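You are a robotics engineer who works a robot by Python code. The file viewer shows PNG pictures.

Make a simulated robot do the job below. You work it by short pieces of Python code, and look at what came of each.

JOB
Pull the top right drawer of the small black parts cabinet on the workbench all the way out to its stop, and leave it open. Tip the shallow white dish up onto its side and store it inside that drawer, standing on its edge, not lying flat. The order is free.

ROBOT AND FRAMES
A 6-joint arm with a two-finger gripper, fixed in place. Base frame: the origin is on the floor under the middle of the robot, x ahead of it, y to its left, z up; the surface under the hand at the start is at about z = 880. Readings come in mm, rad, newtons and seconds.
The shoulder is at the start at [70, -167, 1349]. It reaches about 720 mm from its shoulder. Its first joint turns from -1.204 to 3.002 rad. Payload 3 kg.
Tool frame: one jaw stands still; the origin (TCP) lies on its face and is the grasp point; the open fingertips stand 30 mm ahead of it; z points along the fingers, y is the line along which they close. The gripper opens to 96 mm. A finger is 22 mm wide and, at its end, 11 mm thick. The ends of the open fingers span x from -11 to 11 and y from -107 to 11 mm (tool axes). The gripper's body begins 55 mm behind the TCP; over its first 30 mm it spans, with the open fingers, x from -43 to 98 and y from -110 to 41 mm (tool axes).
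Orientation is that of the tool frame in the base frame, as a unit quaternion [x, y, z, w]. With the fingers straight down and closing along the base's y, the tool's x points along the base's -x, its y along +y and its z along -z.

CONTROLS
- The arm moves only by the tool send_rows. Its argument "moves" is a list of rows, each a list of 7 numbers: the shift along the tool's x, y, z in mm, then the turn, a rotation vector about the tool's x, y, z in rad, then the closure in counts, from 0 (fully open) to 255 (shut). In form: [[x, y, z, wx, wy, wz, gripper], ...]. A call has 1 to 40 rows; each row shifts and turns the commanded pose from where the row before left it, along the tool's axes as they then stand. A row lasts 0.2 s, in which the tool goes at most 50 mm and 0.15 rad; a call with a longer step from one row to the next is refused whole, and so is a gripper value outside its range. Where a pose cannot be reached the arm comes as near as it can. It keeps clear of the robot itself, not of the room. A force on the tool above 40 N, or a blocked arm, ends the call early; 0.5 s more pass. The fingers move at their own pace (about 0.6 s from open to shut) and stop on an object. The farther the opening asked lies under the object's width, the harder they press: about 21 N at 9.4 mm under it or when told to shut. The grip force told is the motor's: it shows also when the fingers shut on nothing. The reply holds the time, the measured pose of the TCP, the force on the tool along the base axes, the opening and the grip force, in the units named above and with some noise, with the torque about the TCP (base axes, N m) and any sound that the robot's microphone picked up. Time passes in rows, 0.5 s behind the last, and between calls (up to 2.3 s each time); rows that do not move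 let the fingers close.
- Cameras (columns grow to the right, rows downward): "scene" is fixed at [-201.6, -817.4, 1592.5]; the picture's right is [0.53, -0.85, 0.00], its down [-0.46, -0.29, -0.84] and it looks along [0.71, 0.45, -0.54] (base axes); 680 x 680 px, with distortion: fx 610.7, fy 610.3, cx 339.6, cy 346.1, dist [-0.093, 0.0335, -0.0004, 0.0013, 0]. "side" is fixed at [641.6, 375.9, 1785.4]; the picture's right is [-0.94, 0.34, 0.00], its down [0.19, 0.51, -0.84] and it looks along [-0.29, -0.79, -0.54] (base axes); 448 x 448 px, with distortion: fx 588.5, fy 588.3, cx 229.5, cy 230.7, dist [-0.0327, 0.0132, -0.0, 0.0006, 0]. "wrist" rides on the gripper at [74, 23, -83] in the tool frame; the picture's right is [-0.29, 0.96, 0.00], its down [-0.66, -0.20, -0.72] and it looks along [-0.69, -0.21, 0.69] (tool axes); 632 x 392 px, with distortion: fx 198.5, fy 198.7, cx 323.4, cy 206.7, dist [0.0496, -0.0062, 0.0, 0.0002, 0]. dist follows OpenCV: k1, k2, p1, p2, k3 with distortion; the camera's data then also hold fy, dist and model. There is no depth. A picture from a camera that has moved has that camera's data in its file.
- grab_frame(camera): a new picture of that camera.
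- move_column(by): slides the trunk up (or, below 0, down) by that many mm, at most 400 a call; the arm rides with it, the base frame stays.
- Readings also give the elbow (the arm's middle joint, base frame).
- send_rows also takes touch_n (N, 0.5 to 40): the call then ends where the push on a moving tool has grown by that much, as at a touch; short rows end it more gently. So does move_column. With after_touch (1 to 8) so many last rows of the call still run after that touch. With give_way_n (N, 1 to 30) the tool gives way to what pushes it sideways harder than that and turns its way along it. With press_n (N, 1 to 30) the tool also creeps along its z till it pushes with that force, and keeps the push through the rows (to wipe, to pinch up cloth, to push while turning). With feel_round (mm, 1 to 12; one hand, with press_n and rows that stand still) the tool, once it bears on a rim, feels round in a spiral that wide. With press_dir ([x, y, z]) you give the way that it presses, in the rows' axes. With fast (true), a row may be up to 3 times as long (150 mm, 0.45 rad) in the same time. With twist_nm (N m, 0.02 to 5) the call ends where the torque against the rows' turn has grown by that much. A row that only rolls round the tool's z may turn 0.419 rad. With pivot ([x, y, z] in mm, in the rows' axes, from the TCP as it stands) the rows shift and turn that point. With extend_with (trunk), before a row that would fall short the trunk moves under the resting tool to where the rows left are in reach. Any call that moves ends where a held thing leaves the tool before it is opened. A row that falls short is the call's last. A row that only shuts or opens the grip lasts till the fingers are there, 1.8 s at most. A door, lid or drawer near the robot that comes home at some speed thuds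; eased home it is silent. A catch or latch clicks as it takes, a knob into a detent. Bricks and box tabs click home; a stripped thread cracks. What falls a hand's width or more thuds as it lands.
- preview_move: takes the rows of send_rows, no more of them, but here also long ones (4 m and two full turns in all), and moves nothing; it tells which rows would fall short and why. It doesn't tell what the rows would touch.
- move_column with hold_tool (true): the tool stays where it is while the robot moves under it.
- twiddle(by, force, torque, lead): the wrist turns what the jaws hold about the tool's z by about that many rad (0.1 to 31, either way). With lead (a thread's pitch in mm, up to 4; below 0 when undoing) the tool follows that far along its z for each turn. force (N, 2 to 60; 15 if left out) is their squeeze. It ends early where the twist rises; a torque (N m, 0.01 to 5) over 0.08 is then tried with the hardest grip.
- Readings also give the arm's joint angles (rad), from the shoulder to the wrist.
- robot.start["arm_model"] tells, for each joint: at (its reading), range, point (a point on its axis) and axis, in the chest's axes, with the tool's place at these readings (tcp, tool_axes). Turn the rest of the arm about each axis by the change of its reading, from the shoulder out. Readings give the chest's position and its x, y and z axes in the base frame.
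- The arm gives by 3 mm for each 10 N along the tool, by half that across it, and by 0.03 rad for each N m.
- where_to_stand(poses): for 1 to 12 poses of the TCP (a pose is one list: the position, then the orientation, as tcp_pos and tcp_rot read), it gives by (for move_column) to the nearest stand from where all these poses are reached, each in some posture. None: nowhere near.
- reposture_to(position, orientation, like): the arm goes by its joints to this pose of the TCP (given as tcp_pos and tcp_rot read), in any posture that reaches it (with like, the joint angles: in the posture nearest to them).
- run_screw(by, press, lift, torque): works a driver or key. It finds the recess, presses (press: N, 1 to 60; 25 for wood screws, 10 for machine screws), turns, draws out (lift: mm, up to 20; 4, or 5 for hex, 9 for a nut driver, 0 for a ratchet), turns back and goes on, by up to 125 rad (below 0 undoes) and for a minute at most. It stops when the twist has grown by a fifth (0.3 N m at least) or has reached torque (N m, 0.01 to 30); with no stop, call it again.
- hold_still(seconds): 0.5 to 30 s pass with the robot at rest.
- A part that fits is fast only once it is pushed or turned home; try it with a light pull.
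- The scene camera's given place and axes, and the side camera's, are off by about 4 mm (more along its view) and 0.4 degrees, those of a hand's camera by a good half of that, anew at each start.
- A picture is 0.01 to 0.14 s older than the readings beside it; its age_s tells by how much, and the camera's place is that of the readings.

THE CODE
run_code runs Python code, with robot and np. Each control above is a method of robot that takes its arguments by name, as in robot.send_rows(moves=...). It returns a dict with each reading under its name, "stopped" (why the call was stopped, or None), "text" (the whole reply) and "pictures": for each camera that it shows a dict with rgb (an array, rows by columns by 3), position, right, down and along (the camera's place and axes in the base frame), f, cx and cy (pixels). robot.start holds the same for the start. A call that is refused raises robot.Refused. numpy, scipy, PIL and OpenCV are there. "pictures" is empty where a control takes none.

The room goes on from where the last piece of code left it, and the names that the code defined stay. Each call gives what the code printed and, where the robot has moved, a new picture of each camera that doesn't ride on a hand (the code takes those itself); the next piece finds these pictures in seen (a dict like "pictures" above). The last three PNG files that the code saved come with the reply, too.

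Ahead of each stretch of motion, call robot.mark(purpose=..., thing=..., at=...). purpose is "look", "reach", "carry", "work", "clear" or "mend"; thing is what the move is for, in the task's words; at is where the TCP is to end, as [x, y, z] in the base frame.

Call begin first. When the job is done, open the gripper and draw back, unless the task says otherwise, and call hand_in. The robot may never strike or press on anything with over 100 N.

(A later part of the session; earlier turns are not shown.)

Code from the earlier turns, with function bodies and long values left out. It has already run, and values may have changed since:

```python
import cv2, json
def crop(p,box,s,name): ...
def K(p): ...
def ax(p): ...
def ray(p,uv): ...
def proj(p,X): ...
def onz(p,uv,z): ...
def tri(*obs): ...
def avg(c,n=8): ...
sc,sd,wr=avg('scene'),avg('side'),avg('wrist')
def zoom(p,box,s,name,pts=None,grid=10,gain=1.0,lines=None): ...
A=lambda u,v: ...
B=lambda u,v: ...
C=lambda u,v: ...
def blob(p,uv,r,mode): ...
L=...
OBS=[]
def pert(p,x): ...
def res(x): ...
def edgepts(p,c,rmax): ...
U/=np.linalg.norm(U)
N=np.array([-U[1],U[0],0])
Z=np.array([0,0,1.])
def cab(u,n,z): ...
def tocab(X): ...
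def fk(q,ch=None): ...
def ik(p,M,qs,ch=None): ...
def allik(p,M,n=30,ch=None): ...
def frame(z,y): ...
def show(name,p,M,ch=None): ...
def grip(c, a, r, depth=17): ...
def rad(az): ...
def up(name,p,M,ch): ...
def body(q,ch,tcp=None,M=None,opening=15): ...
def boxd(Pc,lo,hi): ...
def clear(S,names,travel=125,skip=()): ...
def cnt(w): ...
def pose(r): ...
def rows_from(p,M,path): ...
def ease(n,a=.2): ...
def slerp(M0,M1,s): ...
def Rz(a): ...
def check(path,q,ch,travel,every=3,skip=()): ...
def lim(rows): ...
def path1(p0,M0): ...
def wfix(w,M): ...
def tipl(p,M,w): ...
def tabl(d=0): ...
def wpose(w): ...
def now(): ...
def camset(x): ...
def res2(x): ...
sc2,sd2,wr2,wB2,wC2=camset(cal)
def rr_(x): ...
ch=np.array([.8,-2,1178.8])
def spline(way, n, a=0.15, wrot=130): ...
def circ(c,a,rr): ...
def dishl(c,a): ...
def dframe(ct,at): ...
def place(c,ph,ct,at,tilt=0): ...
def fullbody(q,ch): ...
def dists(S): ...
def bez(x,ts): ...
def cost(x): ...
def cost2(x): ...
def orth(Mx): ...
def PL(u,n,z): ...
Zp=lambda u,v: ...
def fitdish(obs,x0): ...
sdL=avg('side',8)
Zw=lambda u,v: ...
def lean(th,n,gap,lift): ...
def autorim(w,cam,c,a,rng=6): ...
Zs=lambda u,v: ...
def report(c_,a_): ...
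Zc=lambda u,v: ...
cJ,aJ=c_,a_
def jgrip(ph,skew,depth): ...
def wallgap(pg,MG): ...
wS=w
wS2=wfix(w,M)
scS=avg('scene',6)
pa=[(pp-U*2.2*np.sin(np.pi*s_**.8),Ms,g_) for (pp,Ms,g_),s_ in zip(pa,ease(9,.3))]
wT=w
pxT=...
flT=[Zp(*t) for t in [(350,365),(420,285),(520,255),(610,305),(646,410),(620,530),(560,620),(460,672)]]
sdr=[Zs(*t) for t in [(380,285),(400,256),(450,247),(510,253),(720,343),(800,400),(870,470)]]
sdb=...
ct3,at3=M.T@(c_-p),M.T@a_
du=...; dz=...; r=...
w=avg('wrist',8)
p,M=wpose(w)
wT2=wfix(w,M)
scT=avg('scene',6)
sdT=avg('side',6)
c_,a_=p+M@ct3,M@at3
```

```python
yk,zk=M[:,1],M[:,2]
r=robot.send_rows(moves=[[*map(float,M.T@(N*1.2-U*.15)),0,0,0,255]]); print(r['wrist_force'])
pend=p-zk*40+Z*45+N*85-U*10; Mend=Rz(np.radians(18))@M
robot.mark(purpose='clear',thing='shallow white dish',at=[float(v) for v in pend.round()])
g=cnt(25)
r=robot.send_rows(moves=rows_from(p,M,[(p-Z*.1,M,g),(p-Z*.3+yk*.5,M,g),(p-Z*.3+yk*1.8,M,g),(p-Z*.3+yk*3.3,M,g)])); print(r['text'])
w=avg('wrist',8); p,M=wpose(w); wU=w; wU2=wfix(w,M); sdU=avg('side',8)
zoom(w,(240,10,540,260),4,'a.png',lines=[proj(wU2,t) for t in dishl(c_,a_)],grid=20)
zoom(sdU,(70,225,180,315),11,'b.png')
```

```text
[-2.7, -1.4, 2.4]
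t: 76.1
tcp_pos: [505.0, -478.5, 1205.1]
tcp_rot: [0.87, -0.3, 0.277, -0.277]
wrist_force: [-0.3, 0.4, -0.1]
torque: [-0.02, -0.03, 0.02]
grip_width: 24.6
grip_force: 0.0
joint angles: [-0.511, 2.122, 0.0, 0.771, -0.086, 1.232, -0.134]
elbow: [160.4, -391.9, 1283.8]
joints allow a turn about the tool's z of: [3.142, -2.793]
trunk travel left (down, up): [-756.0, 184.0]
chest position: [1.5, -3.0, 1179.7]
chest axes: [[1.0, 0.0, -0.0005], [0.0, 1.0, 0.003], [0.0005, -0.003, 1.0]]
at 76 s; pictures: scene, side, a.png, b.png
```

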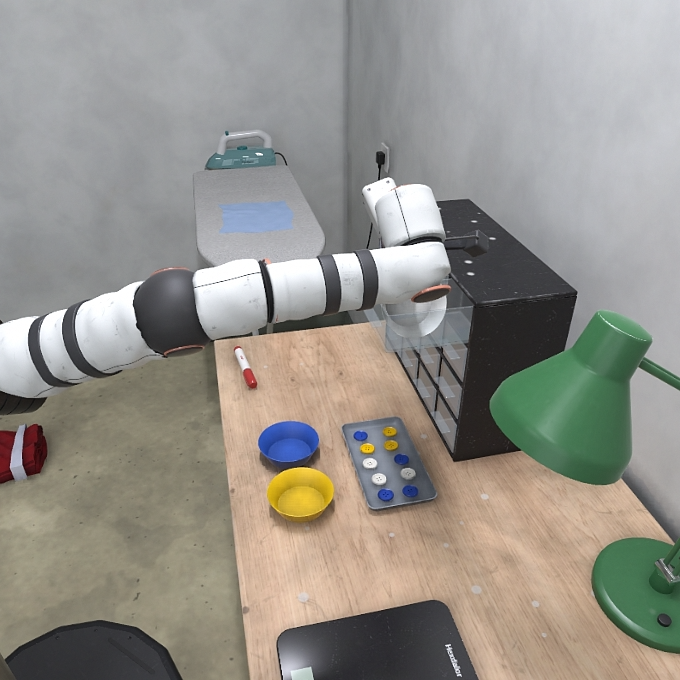

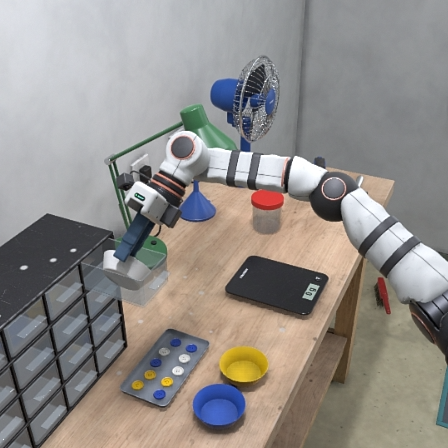

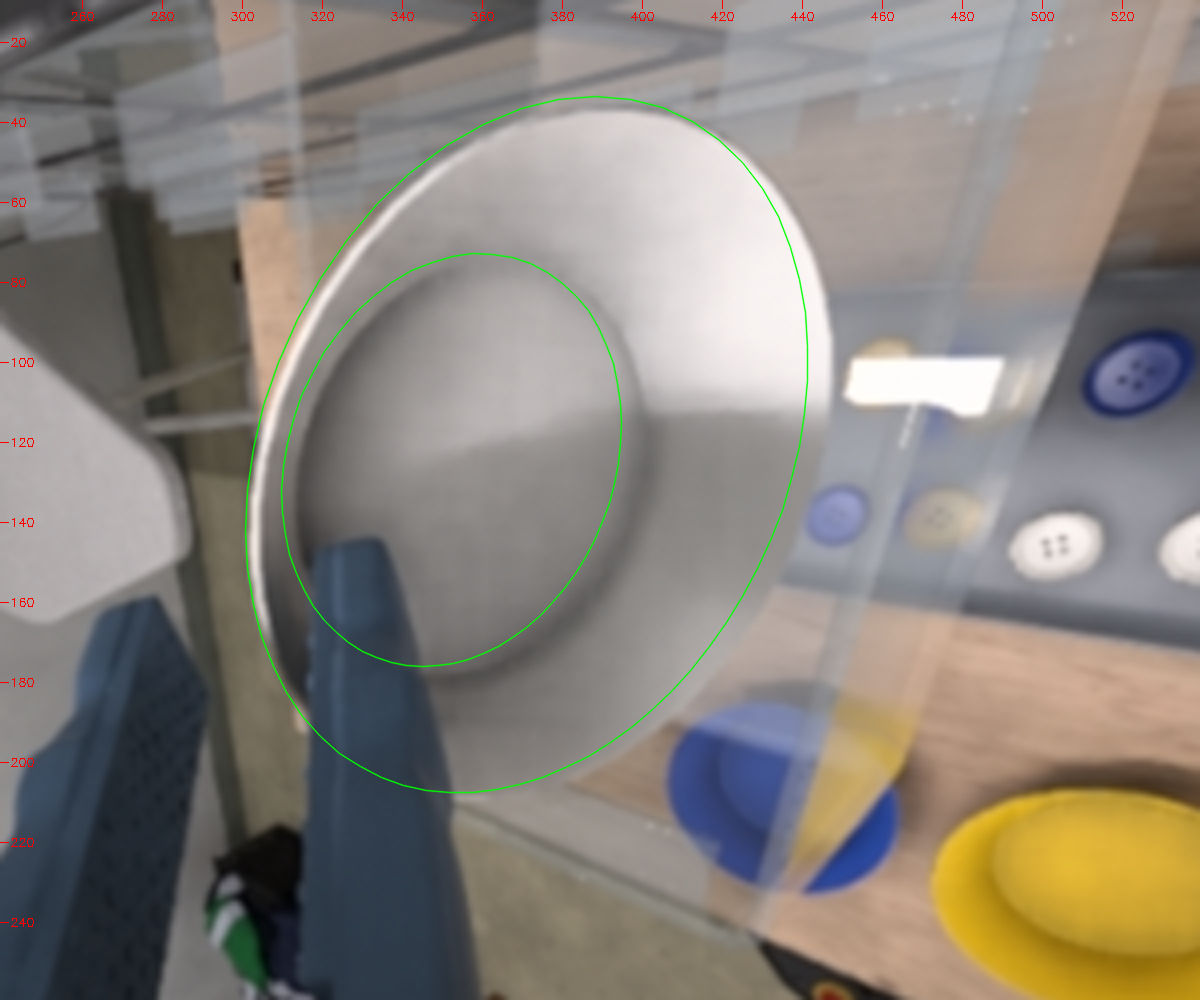

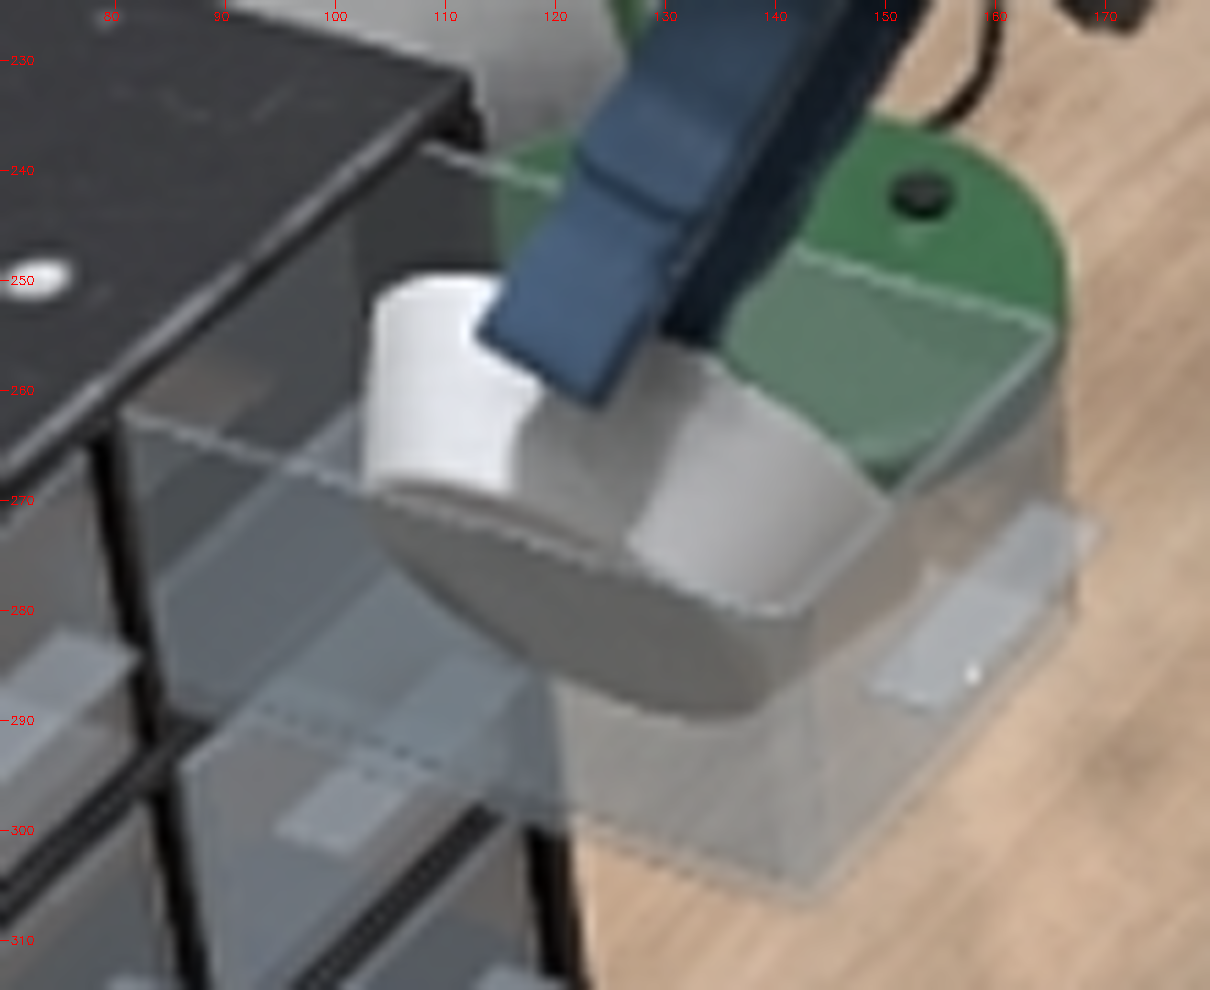

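```python
yk,zk=M[:,1],M[:,2]
way=[(p+yk*1.5-zk*.5,M,25),(p+yk*2.5-zk*22,M,36),(p-zk*36+Z*7+N*14,slerp(M,Mend,.15),72),(pend,Mend,96)]
pa=[(p+yk*1.5-zk*.5,M,cnt(25))]+spline(way,13,.35); pa[-3:]=[(a,b,0) for a,b,_ in pa[-3:]]; rows=rows_from(p,M,pa); print(lim(rows))
q=np.array(r['joint angles']); ok=True
for pp,Ms,g_ in pa:
    q,e=ik(pp,Ms,q,ch); c=clear(*body(q,ch)); ok&=(e<1e-3 and c['lamp'][0]>40)
pv=robot.preview_move(moves=rows)['text']; print(ok,pv,c)
assert ok and 'every row' in pv
r=robot.send_rows(moves=rows); print(r['text'])
sdV=avg('side',8); scV=avg('scene',8); wV=avg('wrist',8); p,M=wpose(wV); wV2=wfix(wV,M)
zoom(sdV,(70,225,180,315),11,'a.png'); zoom(scV,(355,255,485,365),9,'b.png'); zoom(wV,(316,0,632,230),4,'c.png',grid=20)
```

```text
(14, np.float64(16.3), np.float64(0.05))
True every row is in reach {'cab': (178, 'cam'), 'tabs': (235, 'fixed'), 'drawer': (91, 'fixed'), 'lamp': (124, 'wrist'), 'table': (240, 'upper')}
t: 79.3
tcp_pos: [413.8, -436.7, 1279.9]
tcp_rot: [0.906, -0.16, 0.232, -0.317]
wrist_force: [0.7, 1.5, 0.0]
torque: [-0.04, -0.01, 0.01]
grip_width: 93.7
grip_force: 0.0
joint angles: [-0.096, 2.066, 0.0, 0.862, -0.332, 1.609, -0.166]
elbow: [109.7, -399.3, 1299.6]
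joints allow a turn about the tool's z of: [3.142, -2.793]
trunk travel left (down, up): [-756.0, 184.0]
chest position: [1.2, -2.9, 1179.7]
chest axes: [[1.0, 0.0, -0.0002], [0.0, 1.0, 0.0029], [0.0002, -0.0029, 1.0]]
at 79 s; pictures: scene, side, a.png, b.png, c.png
```

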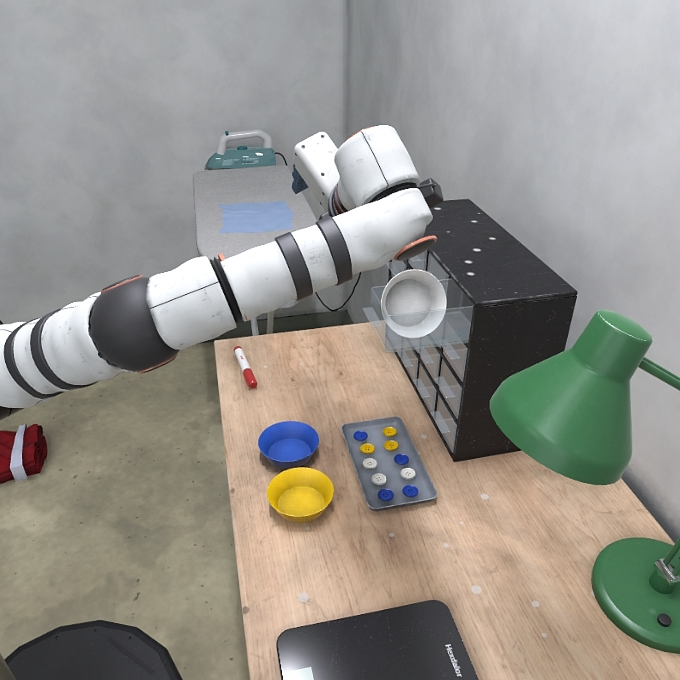

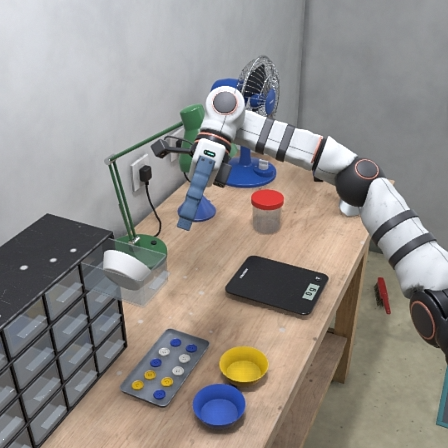

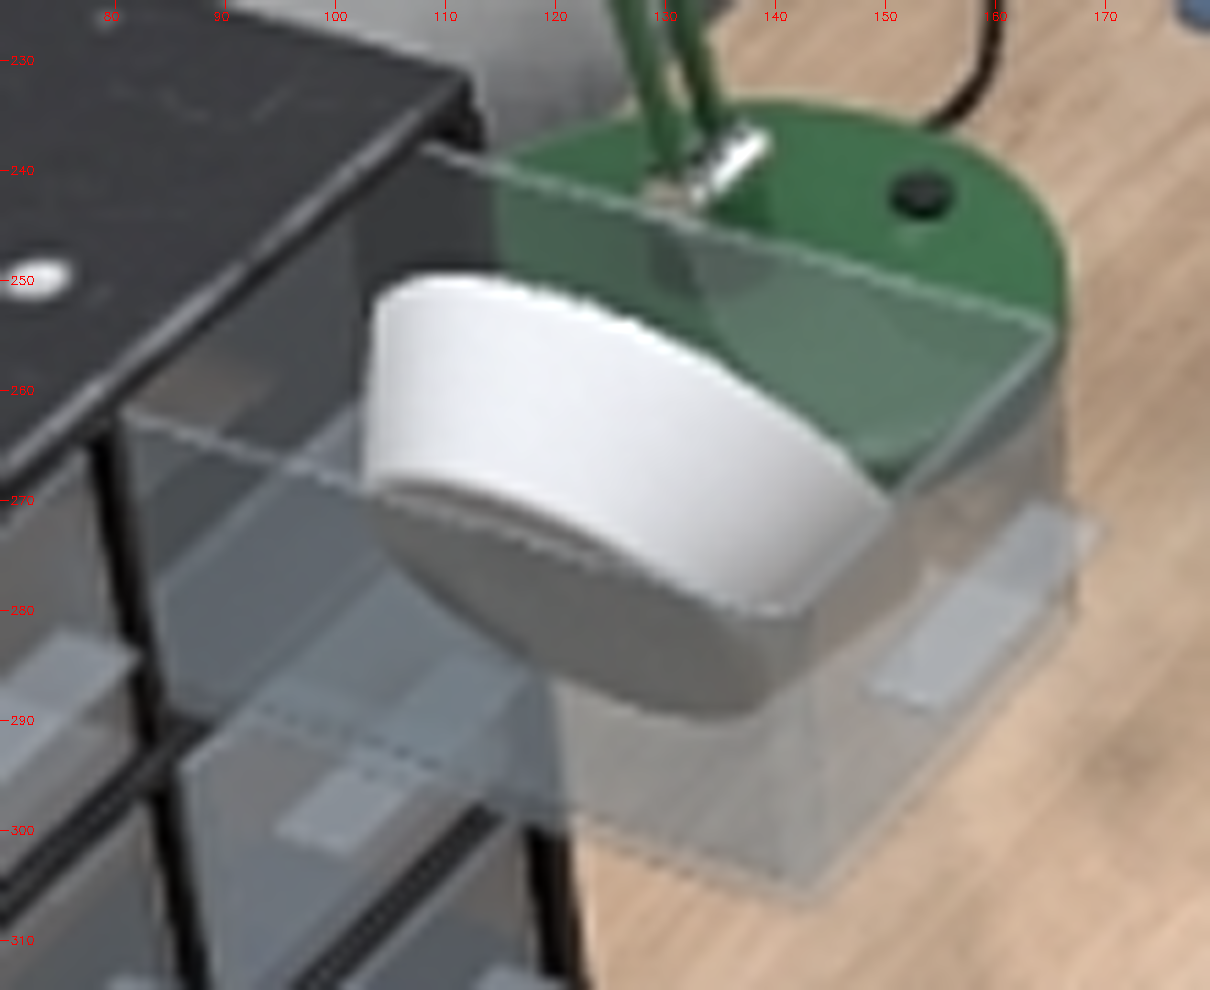

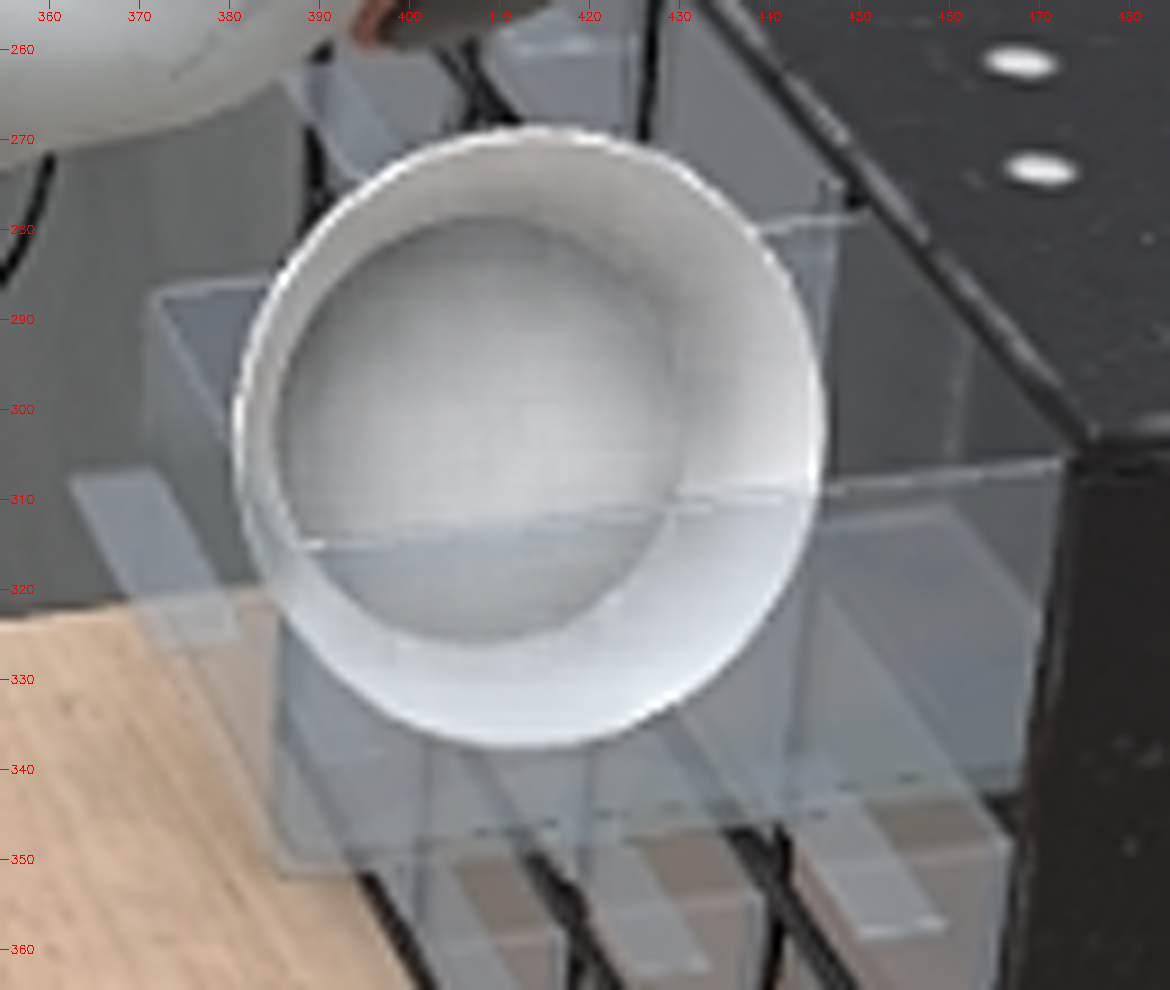

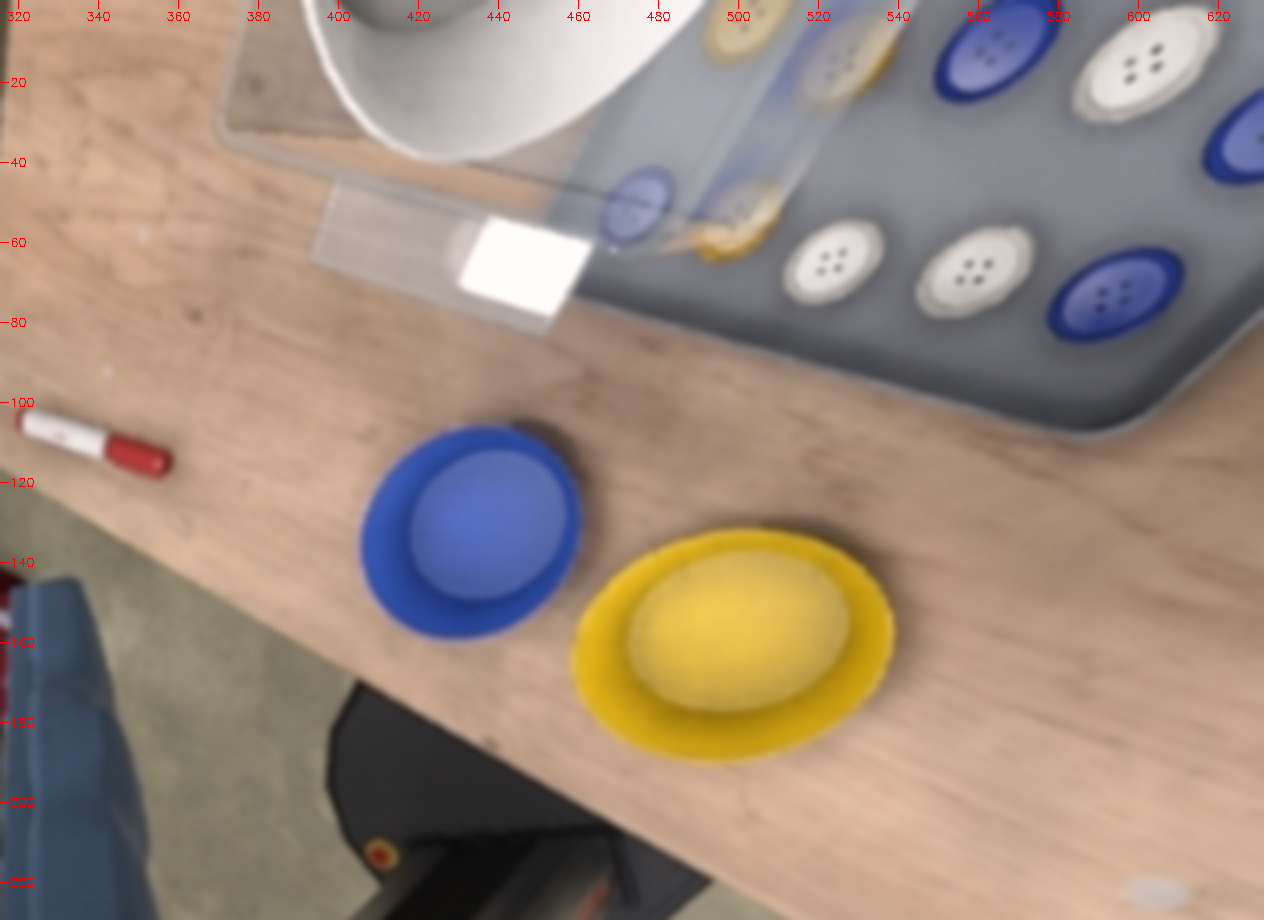

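```python
r=robot.hold_still(seconds=5); print(r['grip_width'],r['mean force'])
sdW=avg('side',8); scW=avg('scene',8)
def shift(a,b,box):
    f=lambda p_: cv2.GaussianBlur(p_['rgb'].astype(np.float32).mean(2),(0,0),.7)
    A_,B_=f(a),f(b); T=A_[box[1]:box[3],box[0]:box[2]].copy(); W=np.array([[1,0,box[0]],[0,1,box[1]]],np.float32)
    _,W=cv2.findTransformECC(T,B_,W,cv2.MOTION_TRANSLATION,(3,100,1e-6),None,1); return (W[:,2]-box[:2]).round(3)
print('dish creep px',shift(sdV,sdW,(101,247,150,293)),shift(scV,scW,(382,266,448,340)))
print('drawer vs. at-stop px',shift(scS,scW,(358,302,378,318)))
c_,a_=fitdish([(sc2,[Zc(*t) for t in [(232,420),(260,290),(350,185),(530,125),(690,172),(790,280),(826,420),(790,590),(680,703),(530,747),(400,720),(290,622)]],0,50.2,1),
 (sc2,[Zc(*t) for t in [(276,430),(320,290),(480,216),(620,275),(682,430),(620,585),(470,644),(340,590)]],27.8,35.5,.5),
 (sd2,[Zs(*t) for t in [(375,305),(400,283),(460,276),(560,291),(680,337),(790,403),(870,473)]],0,50.2,1),
 (sd2,[Zs(*t) for t in [(364,510),(380,484),(440,481),(530,505),(630,548),(765,665),(740,712),(680,718),(590,695),(480,638),(400,570)]],30,36,1)],[53,70,1156,.44,0]); report(c_,a_)
for k in range(0,13): 
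    d=np.array(blob(scW,L[k][1],10,L[k][0]))-OBS[k][0][1]
    if np.abs(d).max()>.7: print('landmark moved',k,d)
print('lamp',shift(sc,scW,(490,330,660,490)),'yellow',shift(sc,scW,(264,464,338,522)))
```

```text
93.7 [0.01, 0.04, 0.0]
dish creep px [0.003 0.004] [-0.004 -0.002]
drawer vs. at-stop px [ 0.223 -0.002]
centre [  54.6   70.5 1157.1] lean,yaw [24.9 -1.4] rms 0.66
rim min [  33.5   20.3 1111.5] max [  75.8  120.6 1202.6]
base min [  66.6   34.8 1111.5] max [  97.1  107.4 1177.4]
lamp [-0.02  -0.026] yellow [ 0.302 -0.11 ]
at 84 s; pictures: scene, side
```

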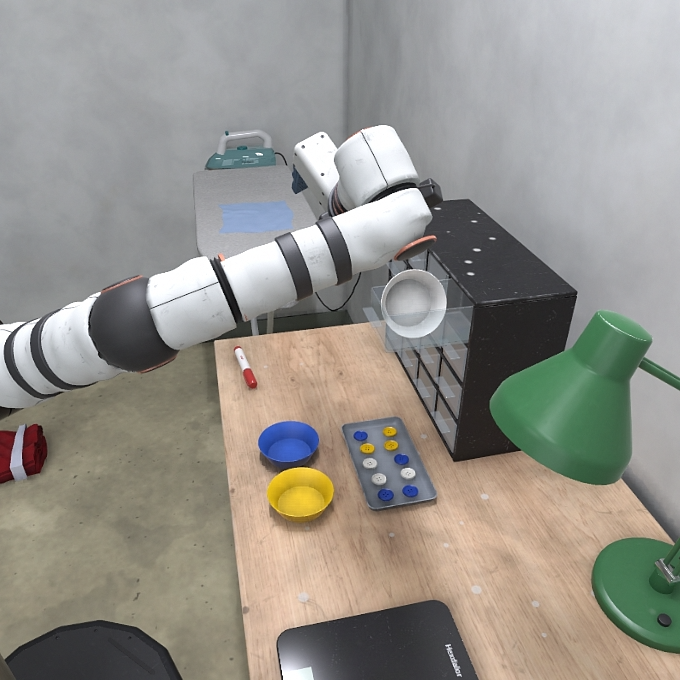

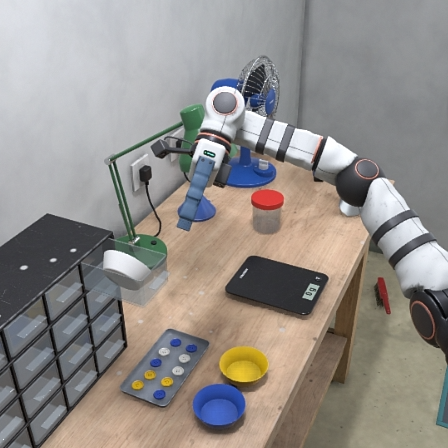

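Request:
hand_in()

```text
Handed in.
```

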